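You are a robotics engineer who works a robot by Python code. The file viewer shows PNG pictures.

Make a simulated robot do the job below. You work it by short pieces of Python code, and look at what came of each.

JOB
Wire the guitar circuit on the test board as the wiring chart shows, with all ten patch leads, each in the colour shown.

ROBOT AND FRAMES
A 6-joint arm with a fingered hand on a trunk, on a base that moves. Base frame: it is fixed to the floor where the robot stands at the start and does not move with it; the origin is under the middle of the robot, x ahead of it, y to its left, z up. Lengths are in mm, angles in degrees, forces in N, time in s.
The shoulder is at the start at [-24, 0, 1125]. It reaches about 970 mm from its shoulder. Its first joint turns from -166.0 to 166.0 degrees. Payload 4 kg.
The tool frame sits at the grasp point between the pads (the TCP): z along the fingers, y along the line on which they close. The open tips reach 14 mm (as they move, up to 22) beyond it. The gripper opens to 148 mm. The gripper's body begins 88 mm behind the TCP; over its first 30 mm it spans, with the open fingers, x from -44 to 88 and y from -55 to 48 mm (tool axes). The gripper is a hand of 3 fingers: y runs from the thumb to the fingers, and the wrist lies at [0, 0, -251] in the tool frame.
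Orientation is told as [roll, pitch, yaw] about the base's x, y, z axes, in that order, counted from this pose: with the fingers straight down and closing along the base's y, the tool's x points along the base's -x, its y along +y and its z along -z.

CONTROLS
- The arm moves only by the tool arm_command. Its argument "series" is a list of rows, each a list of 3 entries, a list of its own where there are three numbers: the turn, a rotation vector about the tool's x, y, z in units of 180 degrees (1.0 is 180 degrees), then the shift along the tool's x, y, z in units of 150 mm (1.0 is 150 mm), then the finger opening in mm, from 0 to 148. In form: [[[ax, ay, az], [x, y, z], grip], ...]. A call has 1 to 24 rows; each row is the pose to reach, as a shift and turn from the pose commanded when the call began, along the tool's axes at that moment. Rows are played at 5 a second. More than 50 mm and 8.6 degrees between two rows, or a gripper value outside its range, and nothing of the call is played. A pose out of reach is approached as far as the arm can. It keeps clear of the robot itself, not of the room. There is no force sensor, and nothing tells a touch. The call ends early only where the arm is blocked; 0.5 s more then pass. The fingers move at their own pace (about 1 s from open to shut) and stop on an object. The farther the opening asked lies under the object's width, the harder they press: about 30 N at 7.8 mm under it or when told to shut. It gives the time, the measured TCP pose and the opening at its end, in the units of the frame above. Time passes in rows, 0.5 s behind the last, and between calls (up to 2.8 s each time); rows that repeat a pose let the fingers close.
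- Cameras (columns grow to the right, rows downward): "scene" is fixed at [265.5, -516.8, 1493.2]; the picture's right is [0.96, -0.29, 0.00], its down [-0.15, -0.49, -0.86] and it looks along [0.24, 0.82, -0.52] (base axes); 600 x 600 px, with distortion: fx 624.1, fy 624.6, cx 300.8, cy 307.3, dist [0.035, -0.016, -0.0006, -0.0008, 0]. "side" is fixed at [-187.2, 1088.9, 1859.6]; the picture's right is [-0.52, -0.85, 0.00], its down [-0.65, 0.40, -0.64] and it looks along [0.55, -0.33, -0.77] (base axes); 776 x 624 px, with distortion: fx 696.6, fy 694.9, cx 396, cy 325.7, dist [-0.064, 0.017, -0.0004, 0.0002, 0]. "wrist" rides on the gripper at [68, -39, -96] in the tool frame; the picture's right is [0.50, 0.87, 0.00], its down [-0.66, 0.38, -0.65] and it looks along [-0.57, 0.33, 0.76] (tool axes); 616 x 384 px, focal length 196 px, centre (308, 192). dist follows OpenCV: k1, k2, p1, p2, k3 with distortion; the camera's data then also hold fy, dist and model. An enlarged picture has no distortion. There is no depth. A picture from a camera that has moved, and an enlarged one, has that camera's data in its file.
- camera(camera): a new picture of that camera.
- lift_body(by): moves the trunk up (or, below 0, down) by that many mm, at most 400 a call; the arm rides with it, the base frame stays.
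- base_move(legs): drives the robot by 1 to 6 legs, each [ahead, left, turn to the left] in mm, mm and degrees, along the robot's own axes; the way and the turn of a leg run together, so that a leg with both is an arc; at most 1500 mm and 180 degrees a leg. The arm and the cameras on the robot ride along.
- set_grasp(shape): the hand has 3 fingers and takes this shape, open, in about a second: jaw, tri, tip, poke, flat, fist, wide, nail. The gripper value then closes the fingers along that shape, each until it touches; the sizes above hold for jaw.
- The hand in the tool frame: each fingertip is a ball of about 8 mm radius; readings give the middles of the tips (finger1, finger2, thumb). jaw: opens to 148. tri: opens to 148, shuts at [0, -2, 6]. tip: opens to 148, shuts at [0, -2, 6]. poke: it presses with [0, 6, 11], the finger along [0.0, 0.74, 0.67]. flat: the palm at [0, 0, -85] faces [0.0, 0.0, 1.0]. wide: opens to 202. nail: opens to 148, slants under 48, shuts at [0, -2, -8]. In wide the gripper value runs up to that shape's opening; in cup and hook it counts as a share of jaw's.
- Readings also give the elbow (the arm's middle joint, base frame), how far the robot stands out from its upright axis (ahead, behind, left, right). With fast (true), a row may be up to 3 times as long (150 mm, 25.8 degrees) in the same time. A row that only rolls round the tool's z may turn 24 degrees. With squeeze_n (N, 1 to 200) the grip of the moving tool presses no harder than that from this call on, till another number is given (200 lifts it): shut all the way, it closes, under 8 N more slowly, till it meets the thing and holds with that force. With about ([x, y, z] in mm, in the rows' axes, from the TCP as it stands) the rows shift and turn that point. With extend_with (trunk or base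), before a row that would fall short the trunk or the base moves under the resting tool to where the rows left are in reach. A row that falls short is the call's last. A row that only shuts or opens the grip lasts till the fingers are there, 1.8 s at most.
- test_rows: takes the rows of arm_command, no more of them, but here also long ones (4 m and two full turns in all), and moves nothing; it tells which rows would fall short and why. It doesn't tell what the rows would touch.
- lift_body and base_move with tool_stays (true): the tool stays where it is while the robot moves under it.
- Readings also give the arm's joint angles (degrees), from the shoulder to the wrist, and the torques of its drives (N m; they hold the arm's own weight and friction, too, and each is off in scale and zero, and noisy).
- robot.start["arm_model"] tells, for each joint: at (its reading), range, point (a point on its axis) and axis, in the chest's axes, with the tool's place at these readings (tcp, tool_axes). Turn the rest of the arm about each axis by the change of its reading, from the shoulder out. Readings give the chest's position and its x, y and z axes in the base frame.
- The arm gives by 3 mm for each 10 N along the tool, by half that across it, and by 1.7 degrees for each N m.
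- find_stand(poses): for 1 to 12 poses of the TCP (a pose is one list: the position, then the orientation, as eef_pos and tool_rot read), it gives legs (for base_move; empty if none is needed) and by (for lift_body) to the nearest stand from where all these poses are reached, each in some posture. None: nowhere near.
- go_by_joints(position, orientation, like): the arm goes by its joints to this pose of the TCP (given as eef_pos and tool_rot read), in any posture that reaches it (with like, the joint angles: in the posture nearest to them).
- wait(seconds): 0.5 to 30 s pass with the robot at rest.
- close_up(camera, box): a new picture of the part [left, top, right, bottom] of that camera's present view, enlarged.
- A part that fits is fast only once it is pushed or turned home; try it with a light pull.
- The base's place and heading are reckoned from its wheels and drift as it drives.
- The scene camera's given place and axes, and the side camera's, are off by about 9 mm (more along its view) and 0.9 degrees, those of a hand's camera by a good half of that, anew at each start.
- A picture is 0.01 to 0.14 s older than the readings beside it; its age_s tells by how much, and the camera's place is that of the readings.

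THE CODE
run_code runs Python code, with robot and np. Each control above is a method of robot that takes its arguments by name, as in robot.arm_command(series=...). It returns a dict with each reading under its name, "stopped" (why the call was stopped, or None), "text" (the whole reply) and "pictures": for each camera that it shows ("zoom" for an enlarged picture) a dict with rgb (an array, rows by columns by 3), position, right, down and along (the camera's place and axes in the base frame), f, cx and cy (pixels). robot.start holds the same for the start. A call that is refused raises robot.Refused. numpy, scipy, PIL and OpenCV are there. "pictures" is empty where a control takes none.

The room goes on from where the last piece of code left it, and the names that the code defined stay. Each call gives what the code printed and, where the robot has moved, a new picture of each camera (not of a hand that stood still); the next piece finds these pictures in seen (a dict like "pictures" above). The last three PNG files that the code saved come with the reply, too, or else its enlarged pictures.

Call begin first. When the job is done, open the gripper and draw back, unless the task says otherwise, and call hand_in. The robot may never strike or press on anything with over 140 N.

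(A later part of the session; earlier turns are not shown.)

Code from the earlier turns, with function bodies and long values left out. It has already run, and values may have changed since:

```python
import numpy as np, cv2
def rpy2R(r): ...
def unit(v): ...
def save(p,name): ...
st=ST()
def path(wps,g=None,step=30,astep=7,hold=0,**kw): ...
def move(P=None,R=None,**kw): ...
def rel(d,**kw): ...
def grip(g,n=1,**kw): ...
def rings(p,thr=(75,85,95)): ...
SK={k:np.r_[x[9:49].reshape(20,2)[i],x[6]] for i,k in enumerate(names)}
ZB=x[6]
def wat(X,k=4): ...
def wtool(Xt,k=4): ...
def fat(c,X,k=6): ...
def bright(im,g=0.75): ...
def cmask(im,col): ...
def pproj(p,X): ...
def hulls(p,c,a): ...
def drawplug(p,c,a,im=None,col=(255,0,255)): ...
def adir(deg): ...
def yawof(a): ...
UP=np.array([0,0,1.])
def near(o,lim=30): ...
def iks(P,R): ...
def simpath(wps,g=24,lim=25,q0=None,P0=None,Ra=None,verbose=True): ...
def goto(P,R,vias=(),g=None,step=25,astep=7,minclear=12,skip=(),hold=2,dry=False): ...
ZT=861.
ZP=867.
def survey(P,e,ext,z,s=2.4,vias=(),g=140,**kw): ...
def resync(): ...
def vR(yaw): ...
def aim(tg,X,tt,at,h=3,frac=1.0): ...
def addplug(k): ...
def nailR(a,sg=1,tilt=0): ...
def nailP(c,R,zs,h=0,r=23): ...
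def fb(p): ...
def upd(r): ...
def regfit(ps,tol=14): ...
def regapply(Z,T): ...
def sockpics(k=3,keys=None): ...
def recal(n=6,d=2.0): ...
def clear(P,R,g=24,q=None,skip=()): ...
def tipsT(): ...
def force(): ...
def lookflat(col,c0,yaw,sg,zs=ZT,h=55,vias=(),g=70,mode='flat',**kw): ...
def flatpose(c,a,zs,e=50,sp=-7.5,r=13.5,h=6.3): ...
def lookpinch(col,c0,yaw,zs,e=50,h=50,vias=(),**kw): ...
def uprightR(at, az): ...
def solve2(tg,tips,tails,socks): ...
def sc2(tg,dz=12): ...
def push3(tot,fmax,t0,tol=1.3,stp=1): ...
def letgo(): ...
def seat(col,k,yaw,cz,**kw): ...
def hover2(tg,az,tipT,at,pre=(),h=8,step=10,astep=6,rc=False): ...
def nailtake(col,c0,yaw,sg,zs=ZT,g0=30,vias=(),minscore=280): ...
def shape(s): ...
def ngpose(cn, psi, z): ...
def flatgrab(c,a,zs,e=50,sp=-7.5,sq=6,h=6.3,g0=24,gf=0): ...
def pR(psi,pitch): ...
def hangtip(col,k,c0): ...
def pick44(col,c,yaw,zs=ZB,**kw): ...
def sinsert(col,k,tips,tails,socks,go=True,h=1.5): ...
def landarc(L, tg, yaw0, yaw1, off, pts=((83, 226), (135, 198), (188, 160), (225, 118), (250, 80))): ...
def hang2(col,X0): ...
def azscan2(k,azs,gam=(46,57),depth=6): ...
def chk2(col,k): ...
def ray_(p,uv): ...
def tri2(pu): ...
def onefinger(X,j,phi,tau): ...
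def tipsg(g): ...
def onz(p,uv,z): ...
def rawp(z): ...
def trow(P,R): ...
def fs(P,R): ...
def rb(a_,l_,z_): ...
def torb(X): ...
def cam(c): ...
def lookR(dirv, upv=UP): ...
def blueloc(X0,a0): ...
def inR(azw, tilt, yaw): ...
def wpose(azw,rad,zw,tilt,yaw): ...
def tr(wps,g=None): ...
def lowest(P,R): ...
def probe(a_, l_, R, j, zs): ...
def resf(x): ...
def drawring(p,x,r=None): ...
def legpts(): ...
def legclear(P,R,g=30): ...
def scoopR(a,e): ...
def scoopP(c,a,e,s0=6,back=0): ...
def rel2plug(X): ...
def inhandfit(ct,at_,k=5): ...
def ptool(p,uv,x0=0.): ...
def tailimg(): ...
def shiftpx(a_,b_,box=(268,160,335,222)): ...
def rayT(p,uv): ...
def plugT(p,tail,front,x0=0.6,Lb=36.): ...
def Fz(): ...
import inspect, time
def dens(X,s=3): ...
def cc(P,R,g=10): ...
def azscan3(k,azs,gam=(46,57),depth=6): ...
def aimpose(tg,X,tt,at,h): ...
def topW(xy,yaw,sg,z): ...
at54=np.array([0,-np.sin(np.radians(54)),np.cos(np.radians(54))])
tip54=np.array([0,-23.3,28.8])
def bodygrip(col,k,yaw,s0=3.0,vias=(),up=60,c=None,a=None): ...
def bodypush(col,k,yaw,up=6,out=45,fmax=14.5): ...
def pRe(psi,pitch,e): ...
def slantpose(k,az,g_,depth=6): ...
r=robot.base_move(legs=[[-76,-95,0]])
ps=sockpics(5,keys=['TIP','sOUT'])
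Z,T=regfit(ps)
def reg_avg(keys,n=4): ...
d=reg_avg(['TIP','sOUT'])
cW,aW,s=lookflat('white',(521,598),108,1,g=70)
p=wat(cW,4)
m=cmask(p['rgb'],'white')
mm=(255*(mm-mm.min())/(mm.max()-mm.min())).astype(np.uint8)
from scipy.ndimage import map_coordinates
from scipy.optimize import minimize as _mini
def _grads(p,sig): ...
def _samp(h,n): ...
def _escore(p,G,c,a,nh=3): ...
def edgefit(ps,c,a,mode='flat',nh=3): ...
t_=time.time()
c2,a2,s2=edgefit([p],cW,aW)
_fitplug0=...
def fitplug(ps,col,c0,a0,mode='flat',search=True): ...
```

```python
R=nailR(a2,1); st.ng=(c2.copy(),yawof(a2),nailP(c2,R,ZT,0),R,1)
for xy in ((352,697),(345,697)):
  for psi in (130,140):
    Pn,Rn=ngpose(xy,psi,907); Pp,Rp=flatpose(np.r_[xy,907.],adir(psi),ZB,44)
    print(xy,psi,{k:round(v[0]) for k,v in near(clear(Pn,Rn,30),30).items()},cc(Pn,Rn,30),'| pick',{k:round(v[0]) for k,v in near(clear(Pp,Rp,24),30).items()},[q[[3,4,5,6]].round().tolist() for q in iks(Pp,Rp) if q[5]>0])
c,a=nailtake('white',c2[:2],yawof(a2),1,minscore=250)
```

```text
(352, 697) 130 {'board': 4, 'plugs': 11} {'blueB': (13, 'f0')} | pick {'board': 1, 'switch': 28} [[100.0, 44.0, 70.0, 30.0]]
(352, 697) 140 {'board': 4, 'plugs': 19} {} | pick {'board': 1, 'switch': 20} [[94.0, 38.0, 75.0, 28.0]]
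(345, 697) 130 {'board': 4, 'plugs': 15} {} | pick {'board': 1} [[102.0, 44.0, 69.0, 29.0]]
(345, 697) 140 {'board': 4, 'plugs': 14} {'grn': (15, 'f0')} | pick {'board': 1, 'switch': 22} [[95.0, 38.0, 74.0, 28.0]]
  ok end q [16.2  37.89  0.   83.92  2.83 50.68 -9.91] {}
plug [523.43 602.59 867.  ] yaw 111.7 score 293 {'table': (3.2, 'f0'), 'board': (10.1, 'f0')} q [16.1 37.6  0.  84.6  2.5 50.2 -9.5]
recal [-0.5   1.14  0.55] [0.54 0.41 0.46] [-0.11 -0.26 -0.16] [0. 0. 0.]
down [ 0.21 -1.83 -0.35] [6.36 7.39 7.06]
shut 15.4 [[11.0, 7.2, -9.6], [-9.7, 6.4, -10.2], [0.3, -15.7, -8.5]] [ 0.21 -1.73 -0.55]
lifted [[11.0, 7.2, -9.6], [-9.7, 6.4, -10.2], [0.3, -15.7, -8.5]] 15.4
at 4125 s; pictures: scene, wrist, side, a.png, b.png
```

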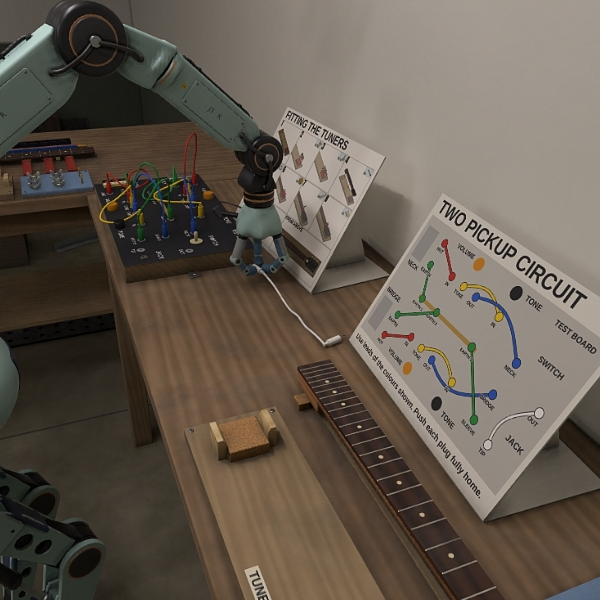

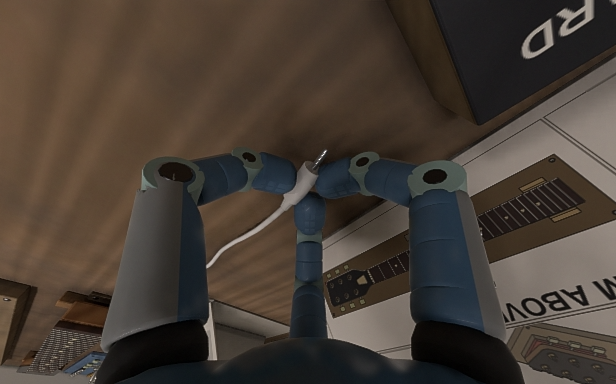

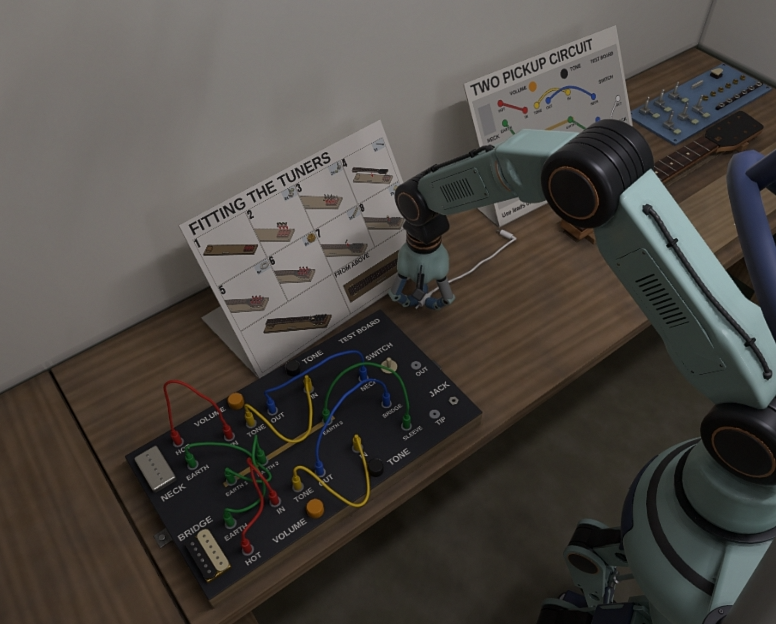

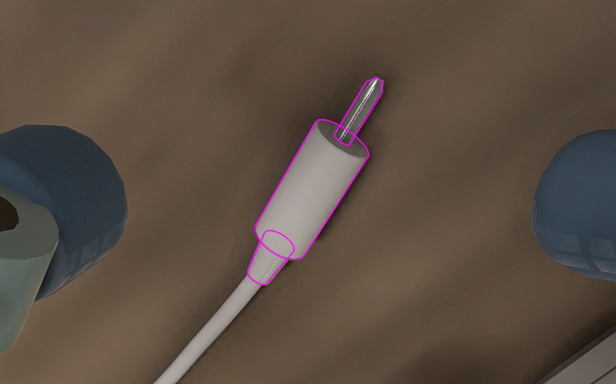

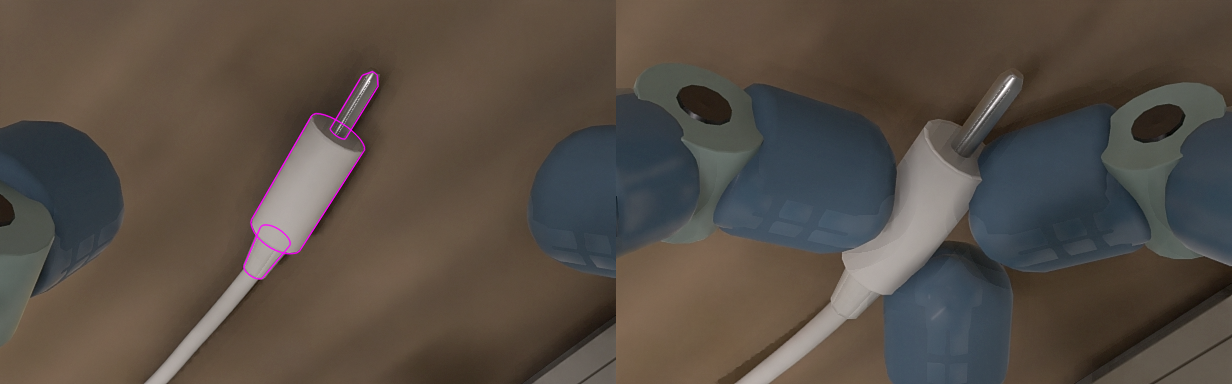

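```python
assert st.r['finger_gap']>10
W=[ngpose(xy,psi,z) for xy,psi,z in (((505,600),116,935),((440,610),125,950),((385,655),132,950),((350,697),135,938))]
ok,q,w,qs=simpath(W,16); assert ok
path(W,step=8,astep=5,hold=2); print(st.r['finger_gap']); assert st.r['finger_gap']>8
Cf=(350,698); psi=135
P,R=ngpose(Cf,psi,ZB+6); move(P+UP*5,R,step=6); move(P+UP*1.0,R,step=2,hold=1)
grip(20,2); grip(30,2); rel([0,-12,45],step=10,hold=1); grip(50,2)
cn=np.r_[Cf,ZB+6]; p=wat(cn,3); c,a,s=fitplug([p],'white',cn,adir(psi),'flat'); print(c,yawof(a),s); save(drawplug(p,c,a),'a.png')
```

```text
ok end q [ -1.22  21.25   0.   112.63  -0.26  38.26 -14.03] {}
14.9
[349.96 699.22 907.11] 135.39716045929345 339.83697125835283
at 4139 s; pictures: scene, wrist, side, a.png
```

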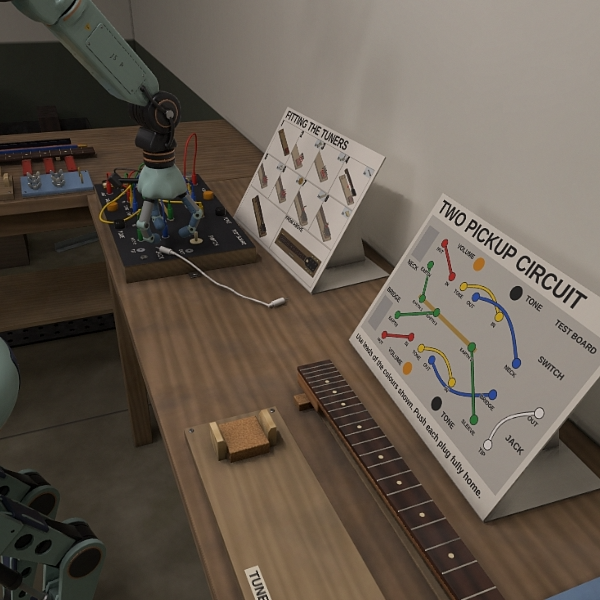

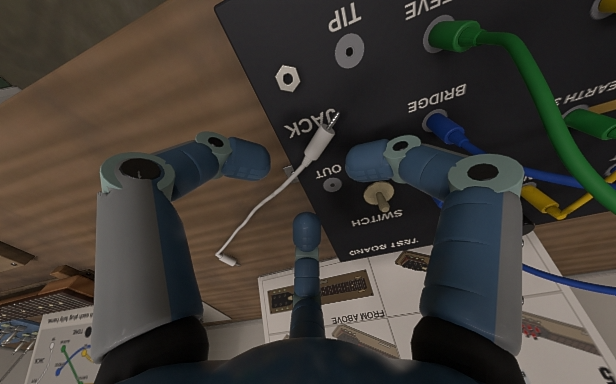

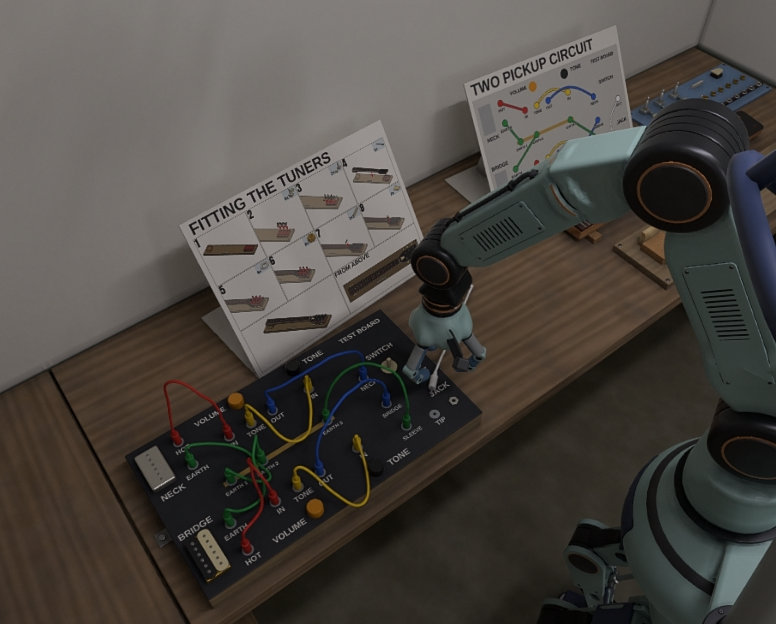

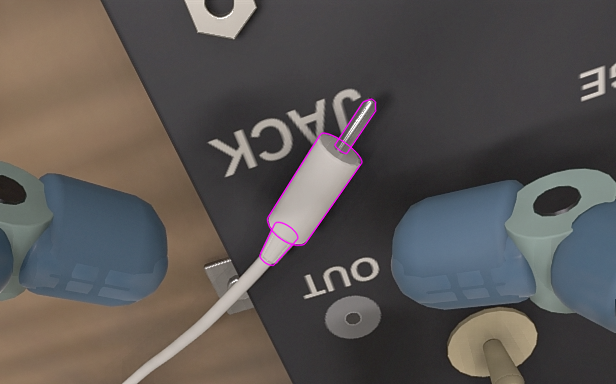

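```python
move(st.Pc+np.array([15,-55,70]),step=15,hold=1); shape('tri')
c,a,s=lookpinch('white',c[:2],yawof(a),ZB,e=44)
```

```text
ok end q [20.82 35.55  0.   94.25 38.59 78.63 32.43] {}
plug [350.83 698.35 907.11] yaw 138.8 score 253 {'board': (-0.0, 'f0')} q [20.9 35.9  0.  93.7 38.3 79.3 32.5]
at 4147 s; pictures: scene, wrist, side, a.png
```

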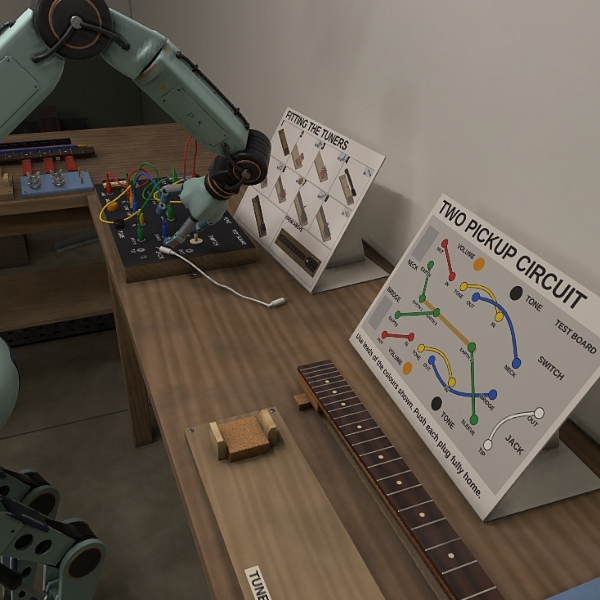

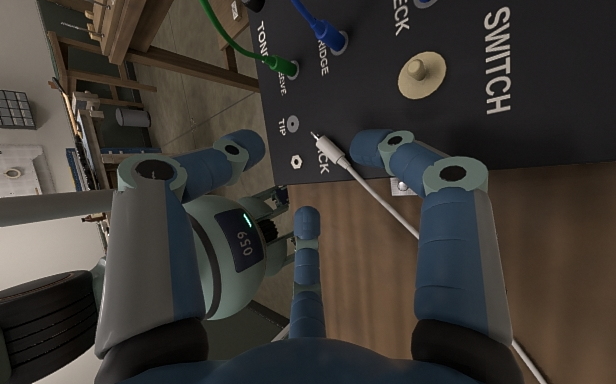

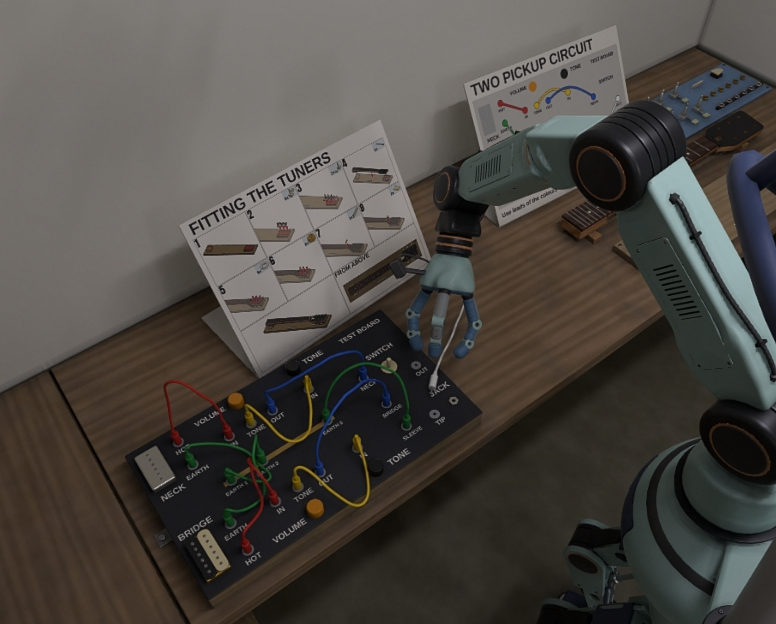

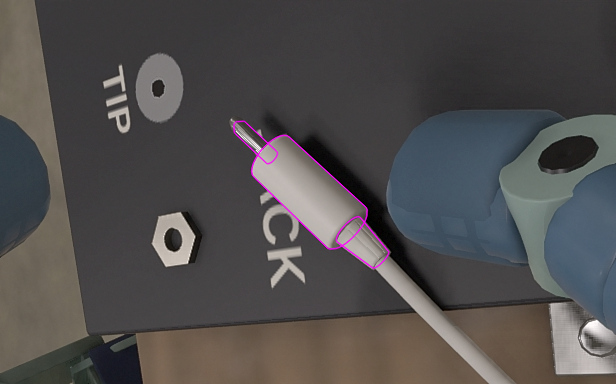

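```python
recal(4); p=wat(c,4); c,a,s=fitplug([p],'white',c,a,'flat',search=False); print(c,yawof(a)); a=adir((yawof(a)+136)/2)
flatgrab(c,a,ZB,e=44,sp=-8,sq=4.5,h=5.3,g0=24,gf=0); rel([0,0,20],step=4,hold=2); T=tipsT(); print('lifted',T.tolist())
save(np.hstack([drawplug(p,c,a),bright(wtool([0,-2,8],5))]),'b.png')
tg=SK['TIP']; az=154
pre=[(np.array([340,700,945.]),pR(140,0)),(np.array([318,708,953.]),pR(147,25)),(np.array([300,718,958.]),pR(153,58))]
Rv=uprightR(at54,az); Pv=tg+[0,0,9]-Rv@tip54
for P,R in pre+[(Pv+UP*14,Rv),(Pv,Rv),(Pv-UP*15,Rv)]:
    print(P.round(),{k:round(v[0]) for k,v in near(clear(P,R,10),30).items()},cc(P,R),[q[[3,4,5,6]].round().tolist() for q in iks(P,R) if q[5]>0])
```

```text
recal [ 0.19 -1.17  1.15] [0.49 0.8  0.36] [0.07 0.21 0.36] [0. 0. 0.]
[350.35 697.35 907.11] 138.68024983776544
bias [ 0.4 -0.4  0.2] tips z [ 7.2  5.8 26.4]
shut [[11.2, 4.5, 3.6], [-11.5, 5.0, 4.3], [-0.2, -11.8, 4.3]] tips z [ 8.8  8.  20.1]
lifted [[11.2, 4.5, 3.6], [-11.5, 5.0, 4.3], [-0.2, -11.8, 4.3]]
[340. 700. 945.] {} {} [[98.0, 38.0, 75.0, 29.0]]
[318. 708. 953.] {} {} [[110.0, 23.0, 55.0, 41.0]]
[300. 718. 958.] {} {} [[123.0, -24.0, 35.0, 90.0]]
[292. 732. 960.] {} {'grn': (14, 'f0')} [[128.0, -76.0, 62.0, 158.0]]
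[292. 732. 946.] {'board': 22, 'plugs': 24} {'grn': (8, 'f0')} [[128.0, -77.0, 61.0, 160.0]]
[292. 732. 931.] {'board': 7, 'plugs': 14, 'knobs': 29} {'grn': (3, 'f0')} [[128.0, -78.0, 61.0, 162.0]]
at 4168 s; pictures: scene, wrist, side, b.png
```

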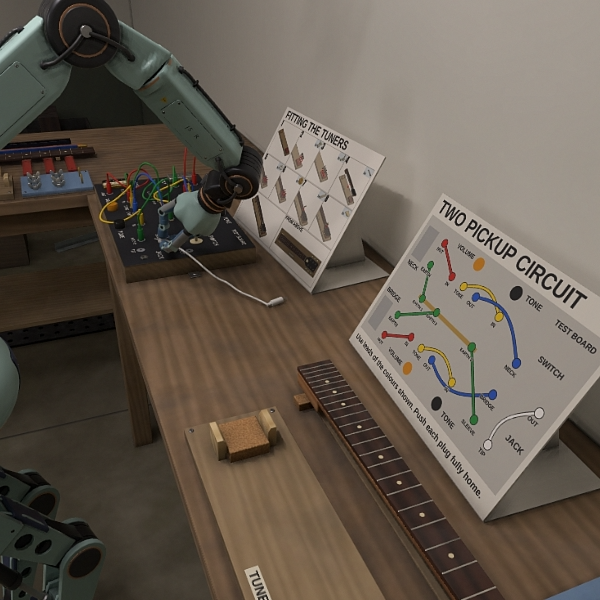

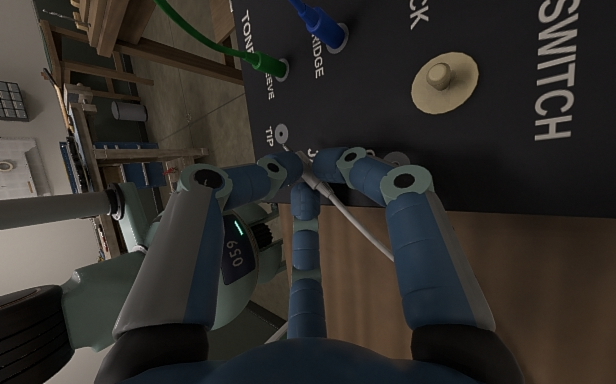

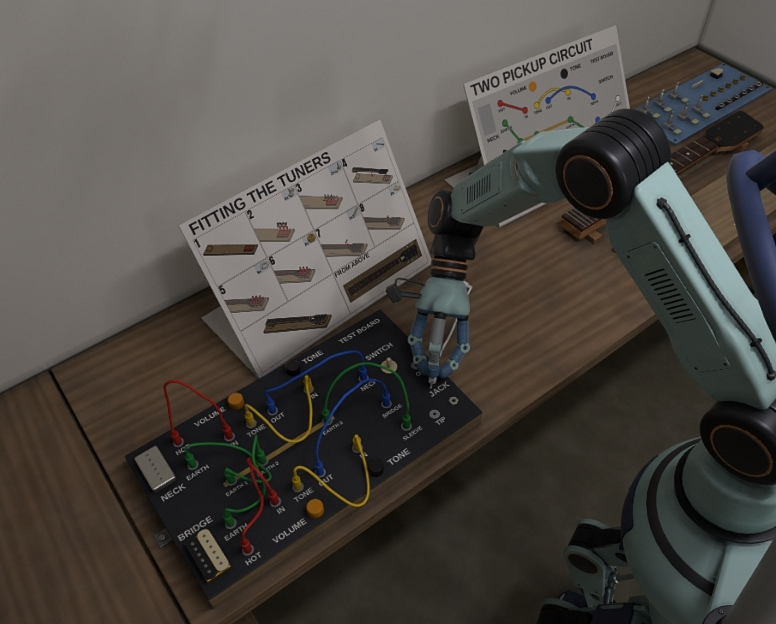

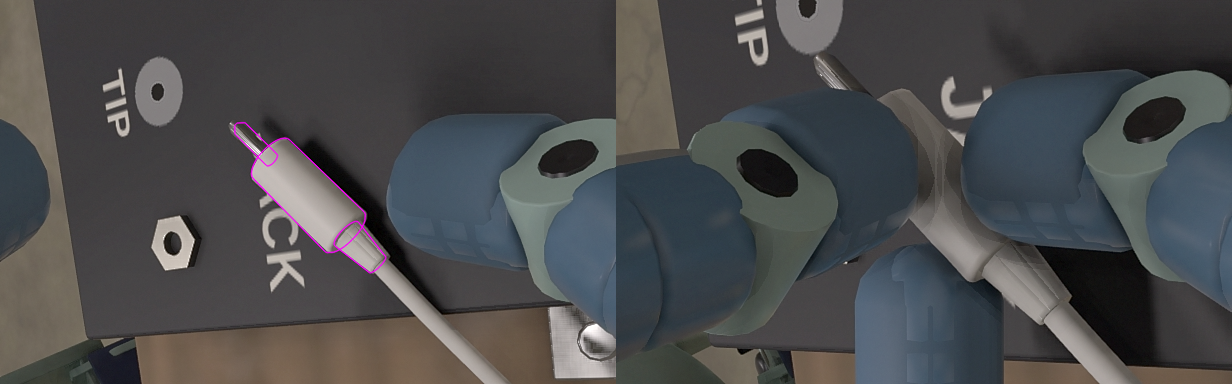

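```python
hover2(tg,az,tip54,at54,pre,h=9,step=8,astep=5)
```

```text
ok end q [-37.44  27.69   0.   127.93 -76.94  61.25 159.5 ] {'board': (22.5, 'f2'), 'plugs': (23.4, 'f0')}
[[11.2, 4.5, 3.6], [-11.5, 5.0, 4.3], [-0.2, -11.8, 4.3]] [1.8 0.5 0.2] [-37.3  27.8   0.  127.7 -77.   61.2 159.6]
at 4177 s; pictures: scene, wrist, side, a.png
```

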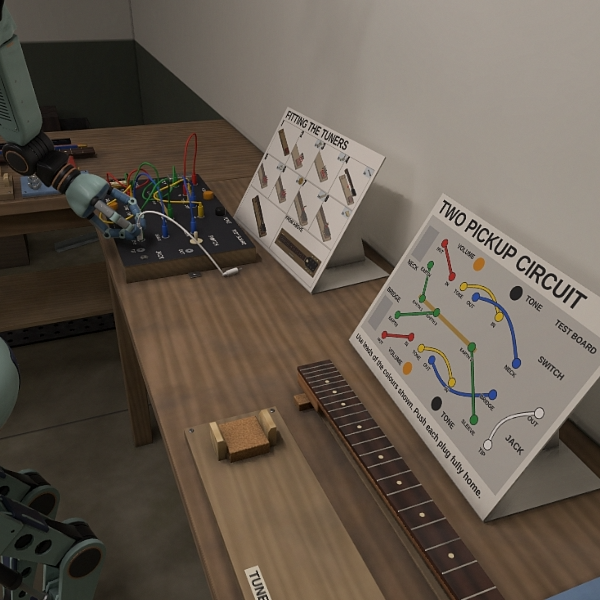

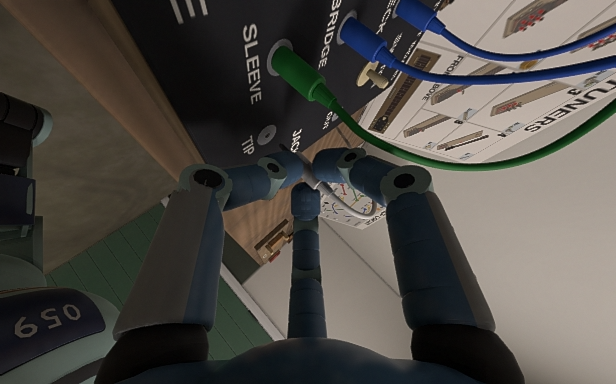

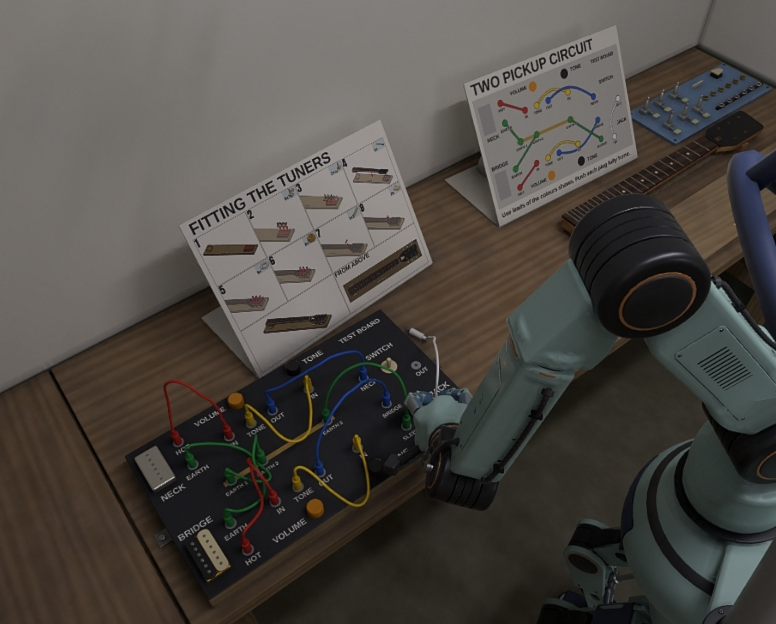

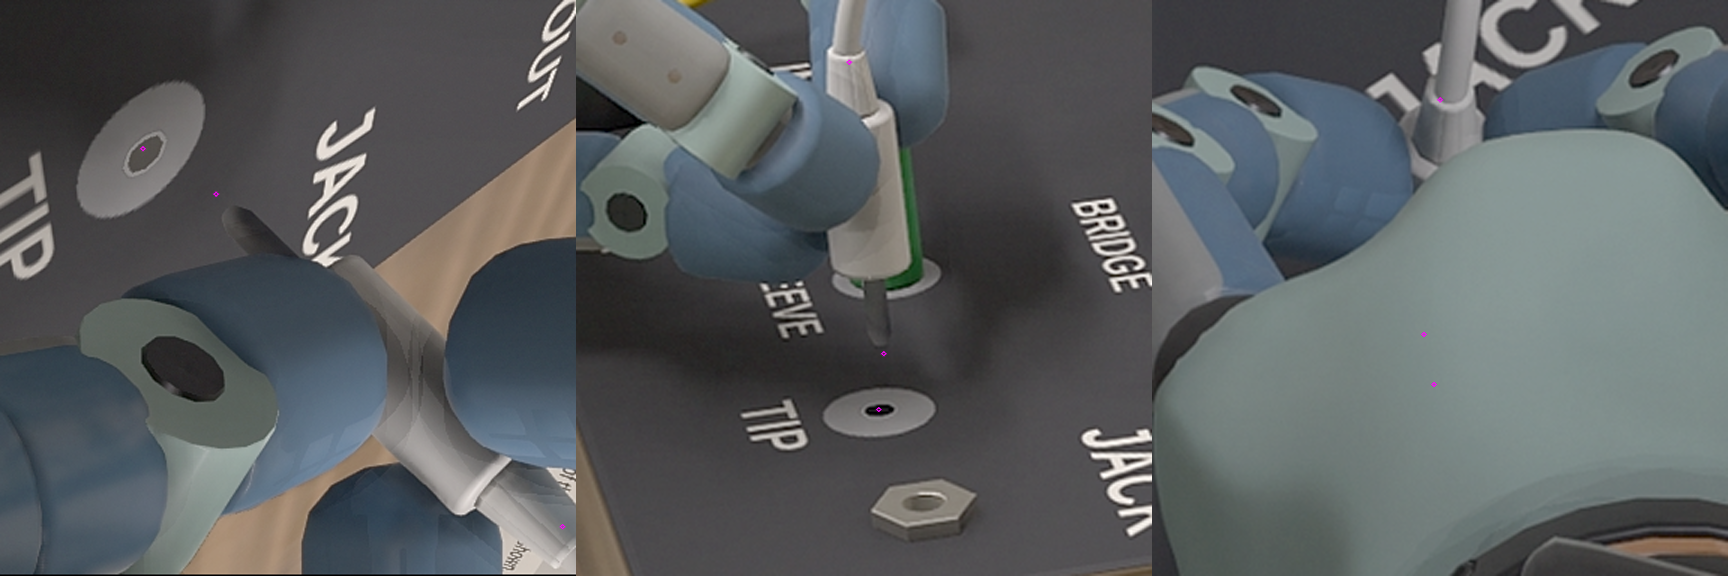

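```python
tips=[(227,211),(879,346),None]; tails=[(575,543),(847,52),None]; socks=[(144,152),(879,410),None]
X,tt,at=solve2(tg,tips,tails,socks)
for h in (1.5,-7):
    P,R=aimpose(tg,X,tt,at,h); print(P.round(),{k:(round(v[0]),v[1]) for k,v in near(clear(P,R,10),30).items()},cc(P,R),[q[[3,4,5,6]].round().tolist() for q in iks(P,R) if q[5]>0])
P,R=aimpose(tg,X,tt,at,-5); assert len([q for q in iks(P,R) if q[5]>0 and abs(q[6])<170]) and clear(P,R,10)['plugs'][0]>8
aim(tg,X,tt,at,1.5); z0=st.Pc[2]
t0=force(); F,dv=push3(4,3.2,t0,2.6); F,dv=push3(6,3.4,t0,2.1); print('depth',z0-st.Pc[2],st.r['fingertips']); save(sc2(tg),'b.png')
```

```text
tip-tg [ 1.34  0.44 10.89] [0.21 0.21] tail-tg [ 1.58  0.53 60.41] [0.04 0.04] len 49.5 axis [-0. -0. -1.] tool [ -0.37 -22.11  27.55] [-0.01 -0.81  0.59]
[291. 733. 937.] {'board': (13, 'f2'), 'plugs': (18, 'f0')} {'grn': (6, 'f0')} [[128.0, -78.0, 61.0, 162.0]]
[291. 733. 928.] {'board': (5, 'f2'), 'plugs': (13, 'f0'), 'knobs': (28, 'cam')} {'grn': (3, 'f0')} [[128.0, -79.0, 61.0, 163.0]]
-1 z 935.2 F 0.3 dtips 0.0 | -2 z 934.3 F -0.3 dtips 0.0 | -3 z 934.3 F 0.1 dtips 0.0 | -4 z 931.8 F 0.2 dtips 0.0 | 
-1 z 930.6 F 0.9 dtips 1.1 | -2 z 931.0 F 1.3 dtips 1.3 | -3 z 928.5 F 3.6 dtips 2.0 | 
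depth 7.0 [[10.1, 6.5, 4.4], [-11.8, 6.1, 4.3], [-0.2, -11.8, 4.3]]
at 4182 s; pictures: scene, wrist, side, b.png
```

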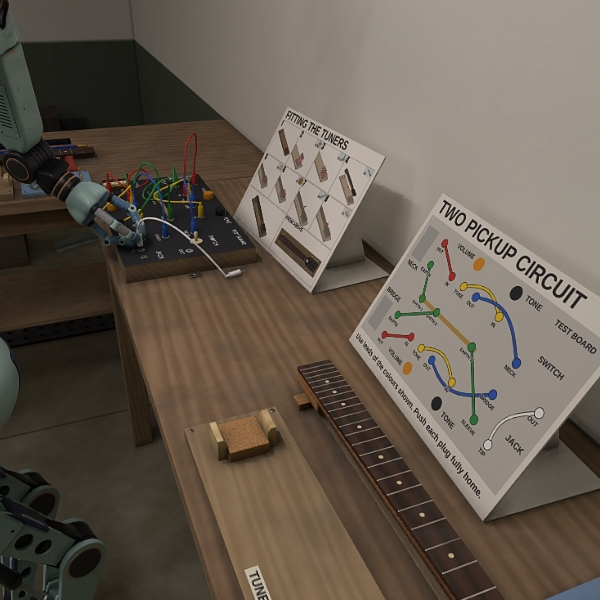

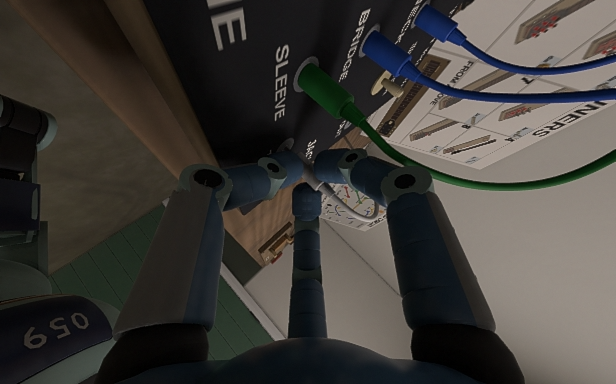

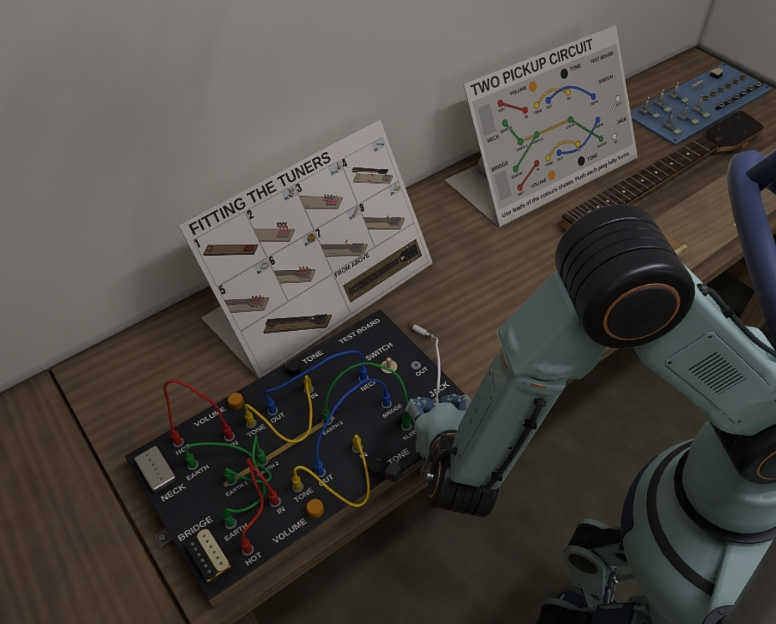

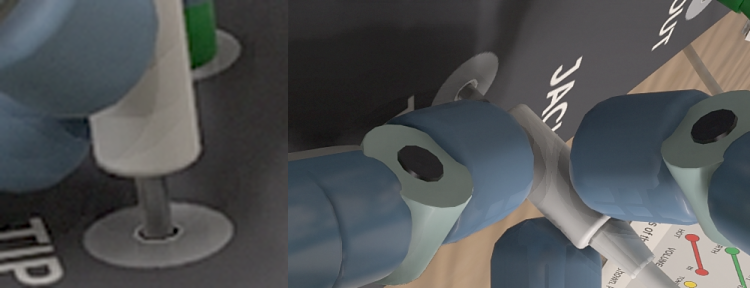

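```python
letgo()
def wstand(k,z=22.5,cams=('scene','side','wrist'),nh=3):
    tg=SK[k]; X=tg+[0,0,20]; pp=[wat(X,5) if cn=='wrist' else fb(fat(cn,X,6)) for cn in cams]; best_=None
    for d in ((0,0),(2,0),(-2,0),(0,2),(0,-2)):
        c0_=tg+[*d,z]; r=edgefit(pp,c0_,unit(tg+[0,0,-3]-c0_),'free',nh=nh)
        if best_ is None or r[2]>best_[2]: best_=r
    c,a,s=best_; print(k,'centre',(c-tg).round(1),'axis',a,'edge score %.0f'%s); ims=[]
    for p in pp:
        uv=pproj(p,c).round().astype(int); w=150 if p['rgb'].shape[0]==384 else 100
        ims.append(cv2.resize(np.pad(drawplug(p,c,a),((w,w),(w,w),(0,0)))[uv[1]:uv[1]+2*w,uv[0]:uv[0]+2*w],(450,450),interpolation=cv2.INTER_CUBIC))
    save(np.hstack(ims),'a.png'); return c,a,s
c,a,s=wstand('TIP',cams=('scene','wrist'))
```

```text
open [[20.1, 11.4, 5.8], [-20.4, 10.6, 5.7], [0.4, -22.7, 6.7]] [ 0.71  0.83 -0.66]
TIP centre [ 2.8 -3.1 23.2] axis [-0.12  0.1  -0.99] edge score 164
at 4188 s; pictures: scene, wrist, side, a.png
```

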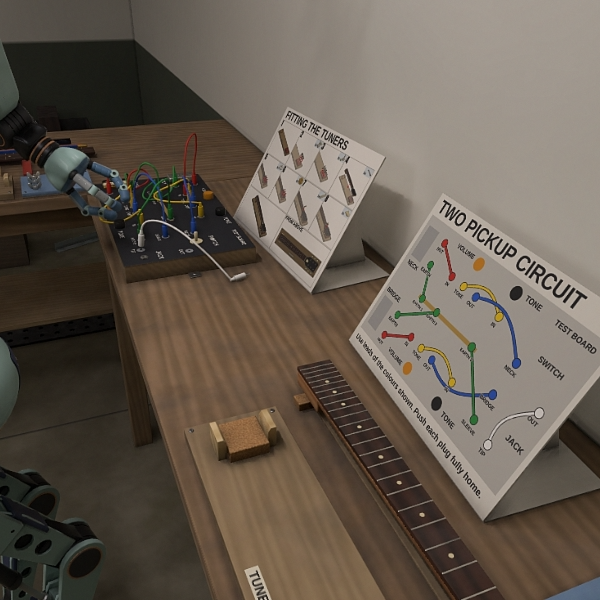

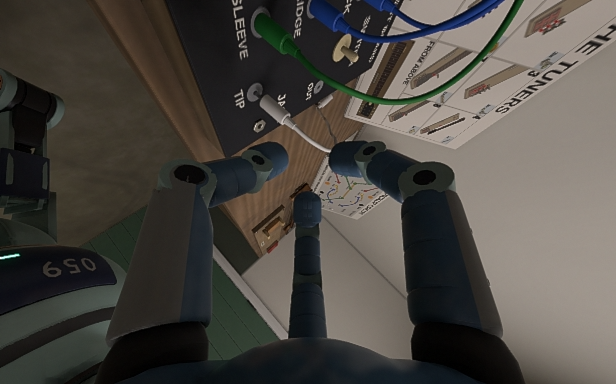

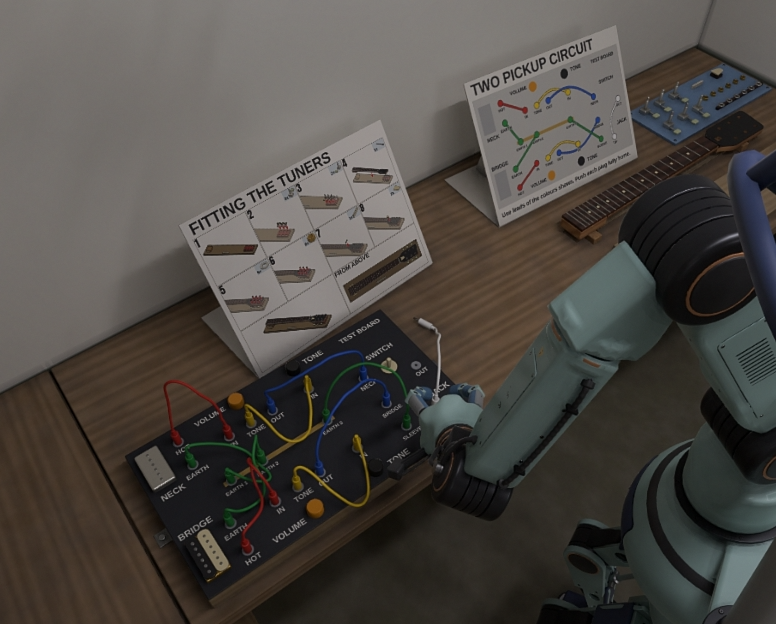

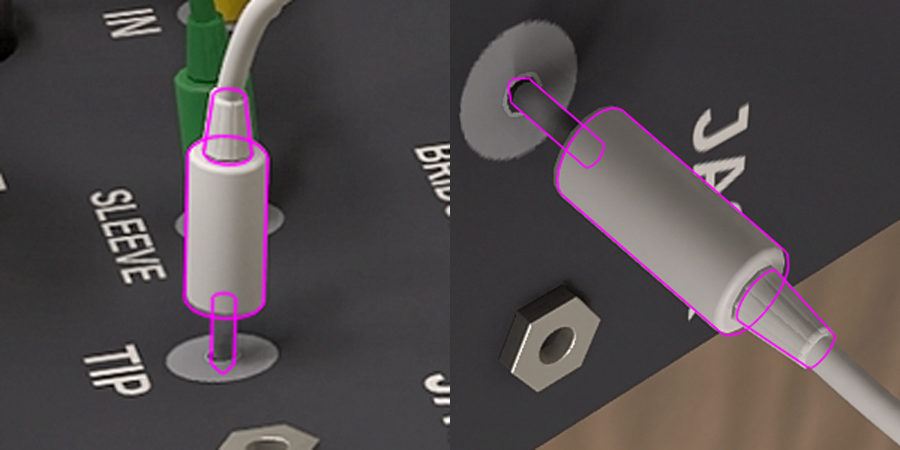

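```python
def fitplug(ps,col,c0,a0,mode='flat',search=True):
    if col=='white' and mode=='free': return edgefit(ps,c0,a0,'free',nh=2)
    c,a,s=_fitplug0(ps,col,c0,a0,mode,search)
    if col=='white' and mode=='flat': c,a,_=edgefit(ps,c,a,mode)
    return c,a,s
yaw=-5; P=c+UP*9; print({k:(round(v[0]),v[1]) for k,v in near(clear(P,vR(yaw),32),30).items()},cc(P,vR(yaw),32),cc(P+UP*40,vR(yaw),32))
move(st.Pc+[0,0,70],step=12,hold=1)
bodygrip('white','TIP',yaw,vias=[[290,725,1085]],up=85,c=c,a=a)
c,a,s=bodypush('white','TIP',yaw)
```

```text
{'board': (28, 'f1')} {} {}
  ok end q [ -7.7    8.99   0.   114.39  -1.4   48.85 -46.89] {}
recal [ 0.83 -0.33  0.22] [0.44 1.42 0.41] [-0.03 -0.3  -0.44] [0. 0. 0.]
again [ 3.9 -2.2 22.6] [-0.21  0.08 -0.97] 112
shut [[11.7, 6.6, 4.6], [-9.5, 5.0, 5.0], [-0.5, -11.3, 5.1]]
tips centre off [ 2.9 -3.2 27.5]
2:3 4:4 6:3 8:5 10:8 12:10 14:11 16:9 18:11 20:15 [[10.3, 5.1, 4.7], [-9.5, 5.0, 5.0], [0.4, -10.7, 4.8]]
TIP centre [ 1.9  1.1 10.5] axis [-0.03 -0.02 -1.  ] score 118
at 4218 s; pictures: scene, wrist, side, c.png, b.png
```

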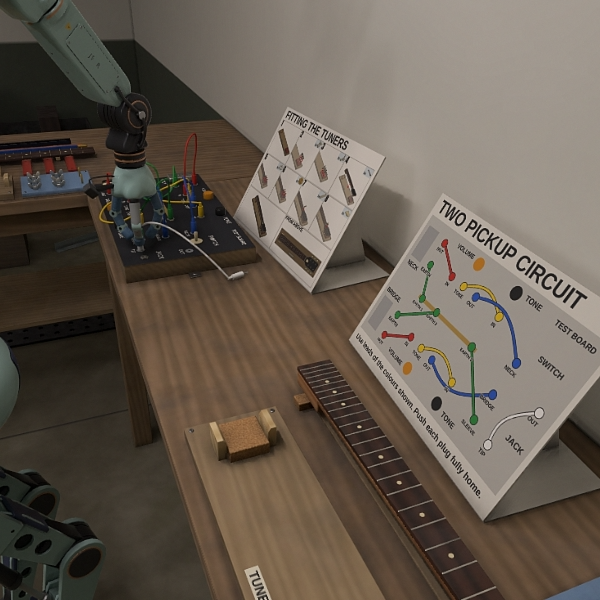

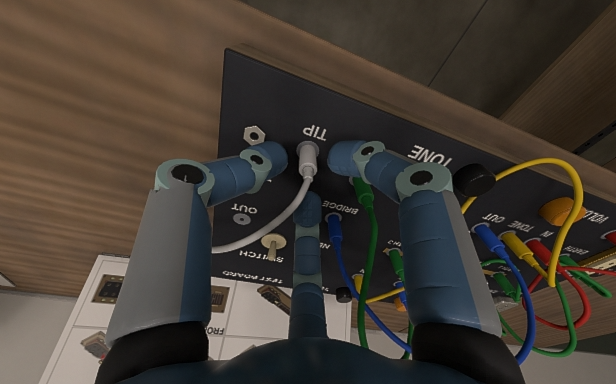

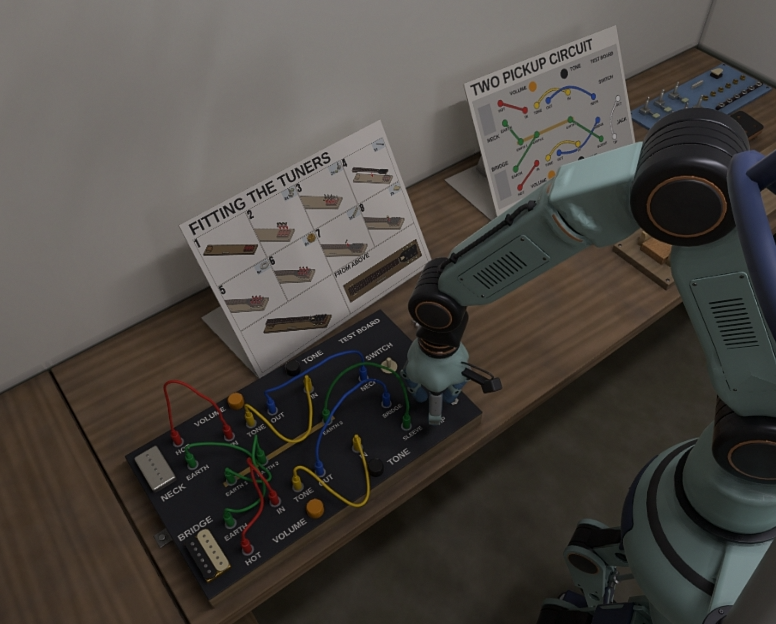

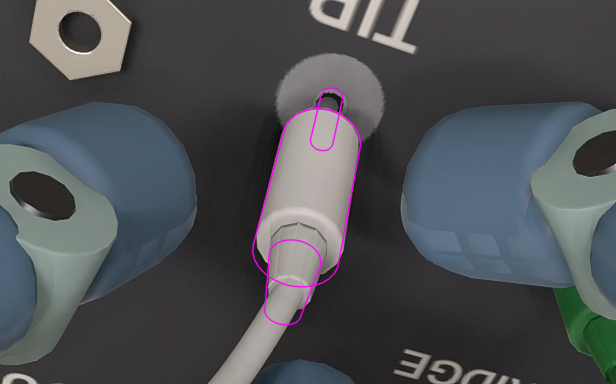

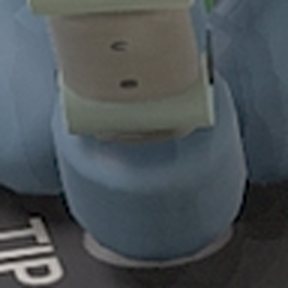

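```python
seat('white','TIP',yaw,14.5,up=4,out=75); addplug('TIP')
```

```text
clear {}
  ok end q [ -8.1   16.54   0.   118.03  -1.8   37.66 -45.99] {}
err [0.7 0.5 0.1]
shut [[8.2, 5.1, 5.8], [-7.6, 3.3, 6.7], [-0.4, -8.0, 5.7]]
1.3:4 0.1:9 -0.1:13 -0.0:17 -0.4:21 [[7.6, 4.2, 6.0], [-7.6, 3.3, 6.7], [-0.4, -8.0, 5.7]]
open [[22.5, 12.2, 6.0], [-21.9, 13.8, 5.8], [0.2, -24.9, 5.1]] [0.5 0.  0.6]
TIP centre [-0.32  0.18 13.3 ] axis [-0.01  0.01 -1.  ] score 162
at 4230 s; pictures: scene, wrist, side, a.png
```

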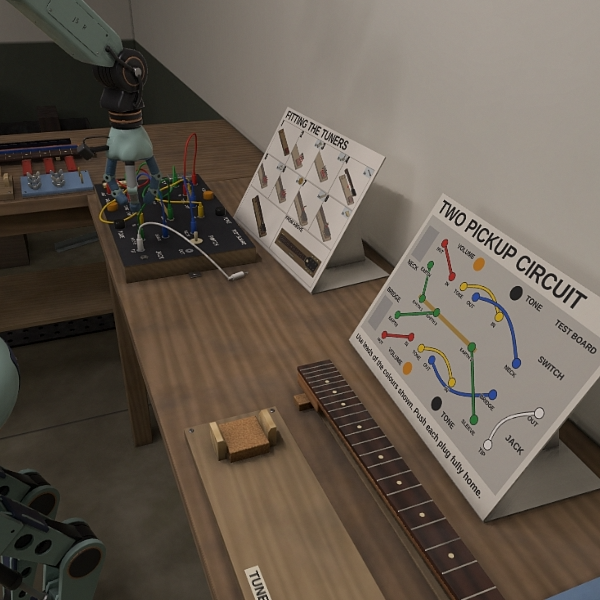

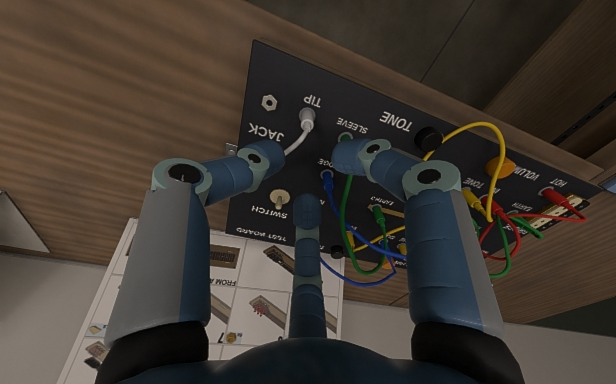

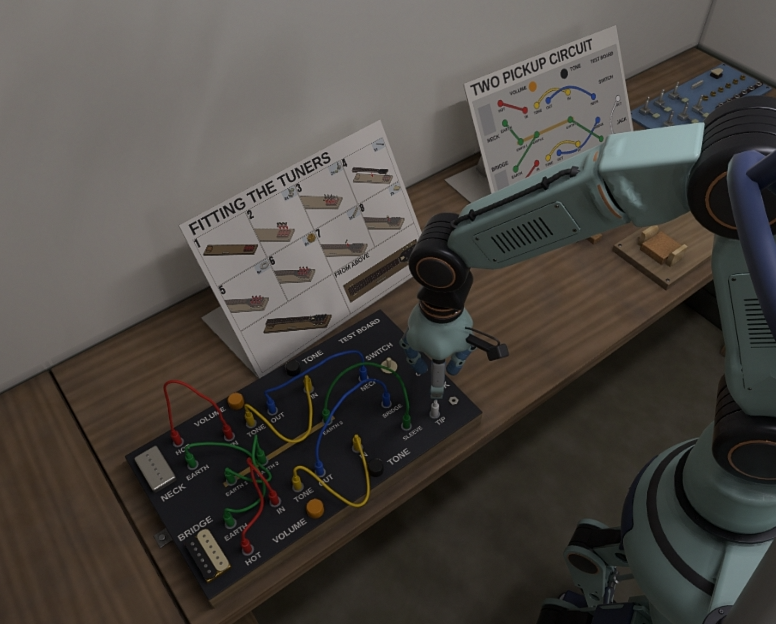

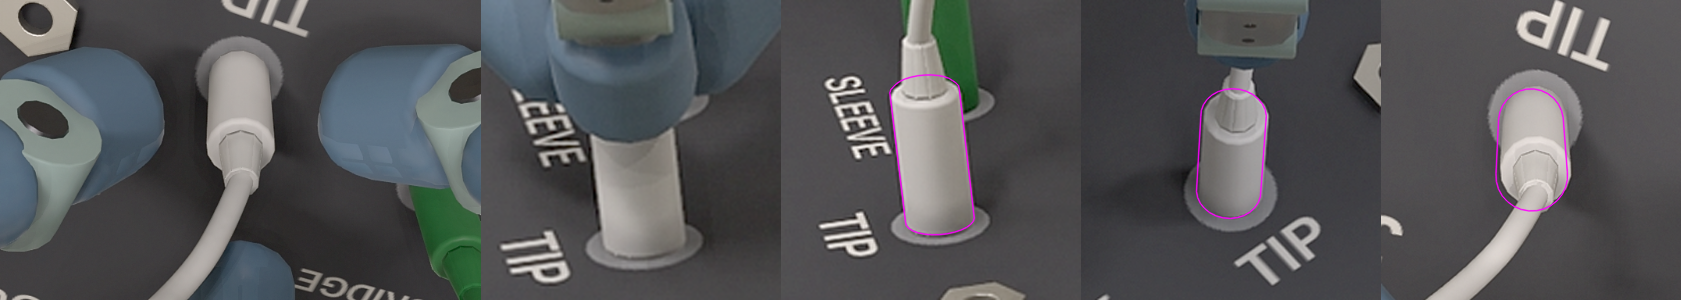

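```python
rel([0,0,50],step=15,hold=1)
T=survey([440,630,1060],[0,12,-20],(260,620,480,820),ZP,s=2.4); save(T[1],'b.png')
X0=onz(seen['scene'],(237,276),867.); print(X0)
p=wat(X0,4); c,a,s=fitplug([p],'white',X0,adir(10),'flat'); print(c,yawof(a),s); save(drawplug(p,c,a),'a.png')
```

```text
ok end q [ 14.98  22.81   0.    86.04   9.16  73.73 -58.81] {}
[469.46 642.19 867.  ]
[487.35 628.13 867.  ] 22.850719152742652 277.436496527681
at 4235 s; pictures: scene, wrist, side, b.png, a.png
```

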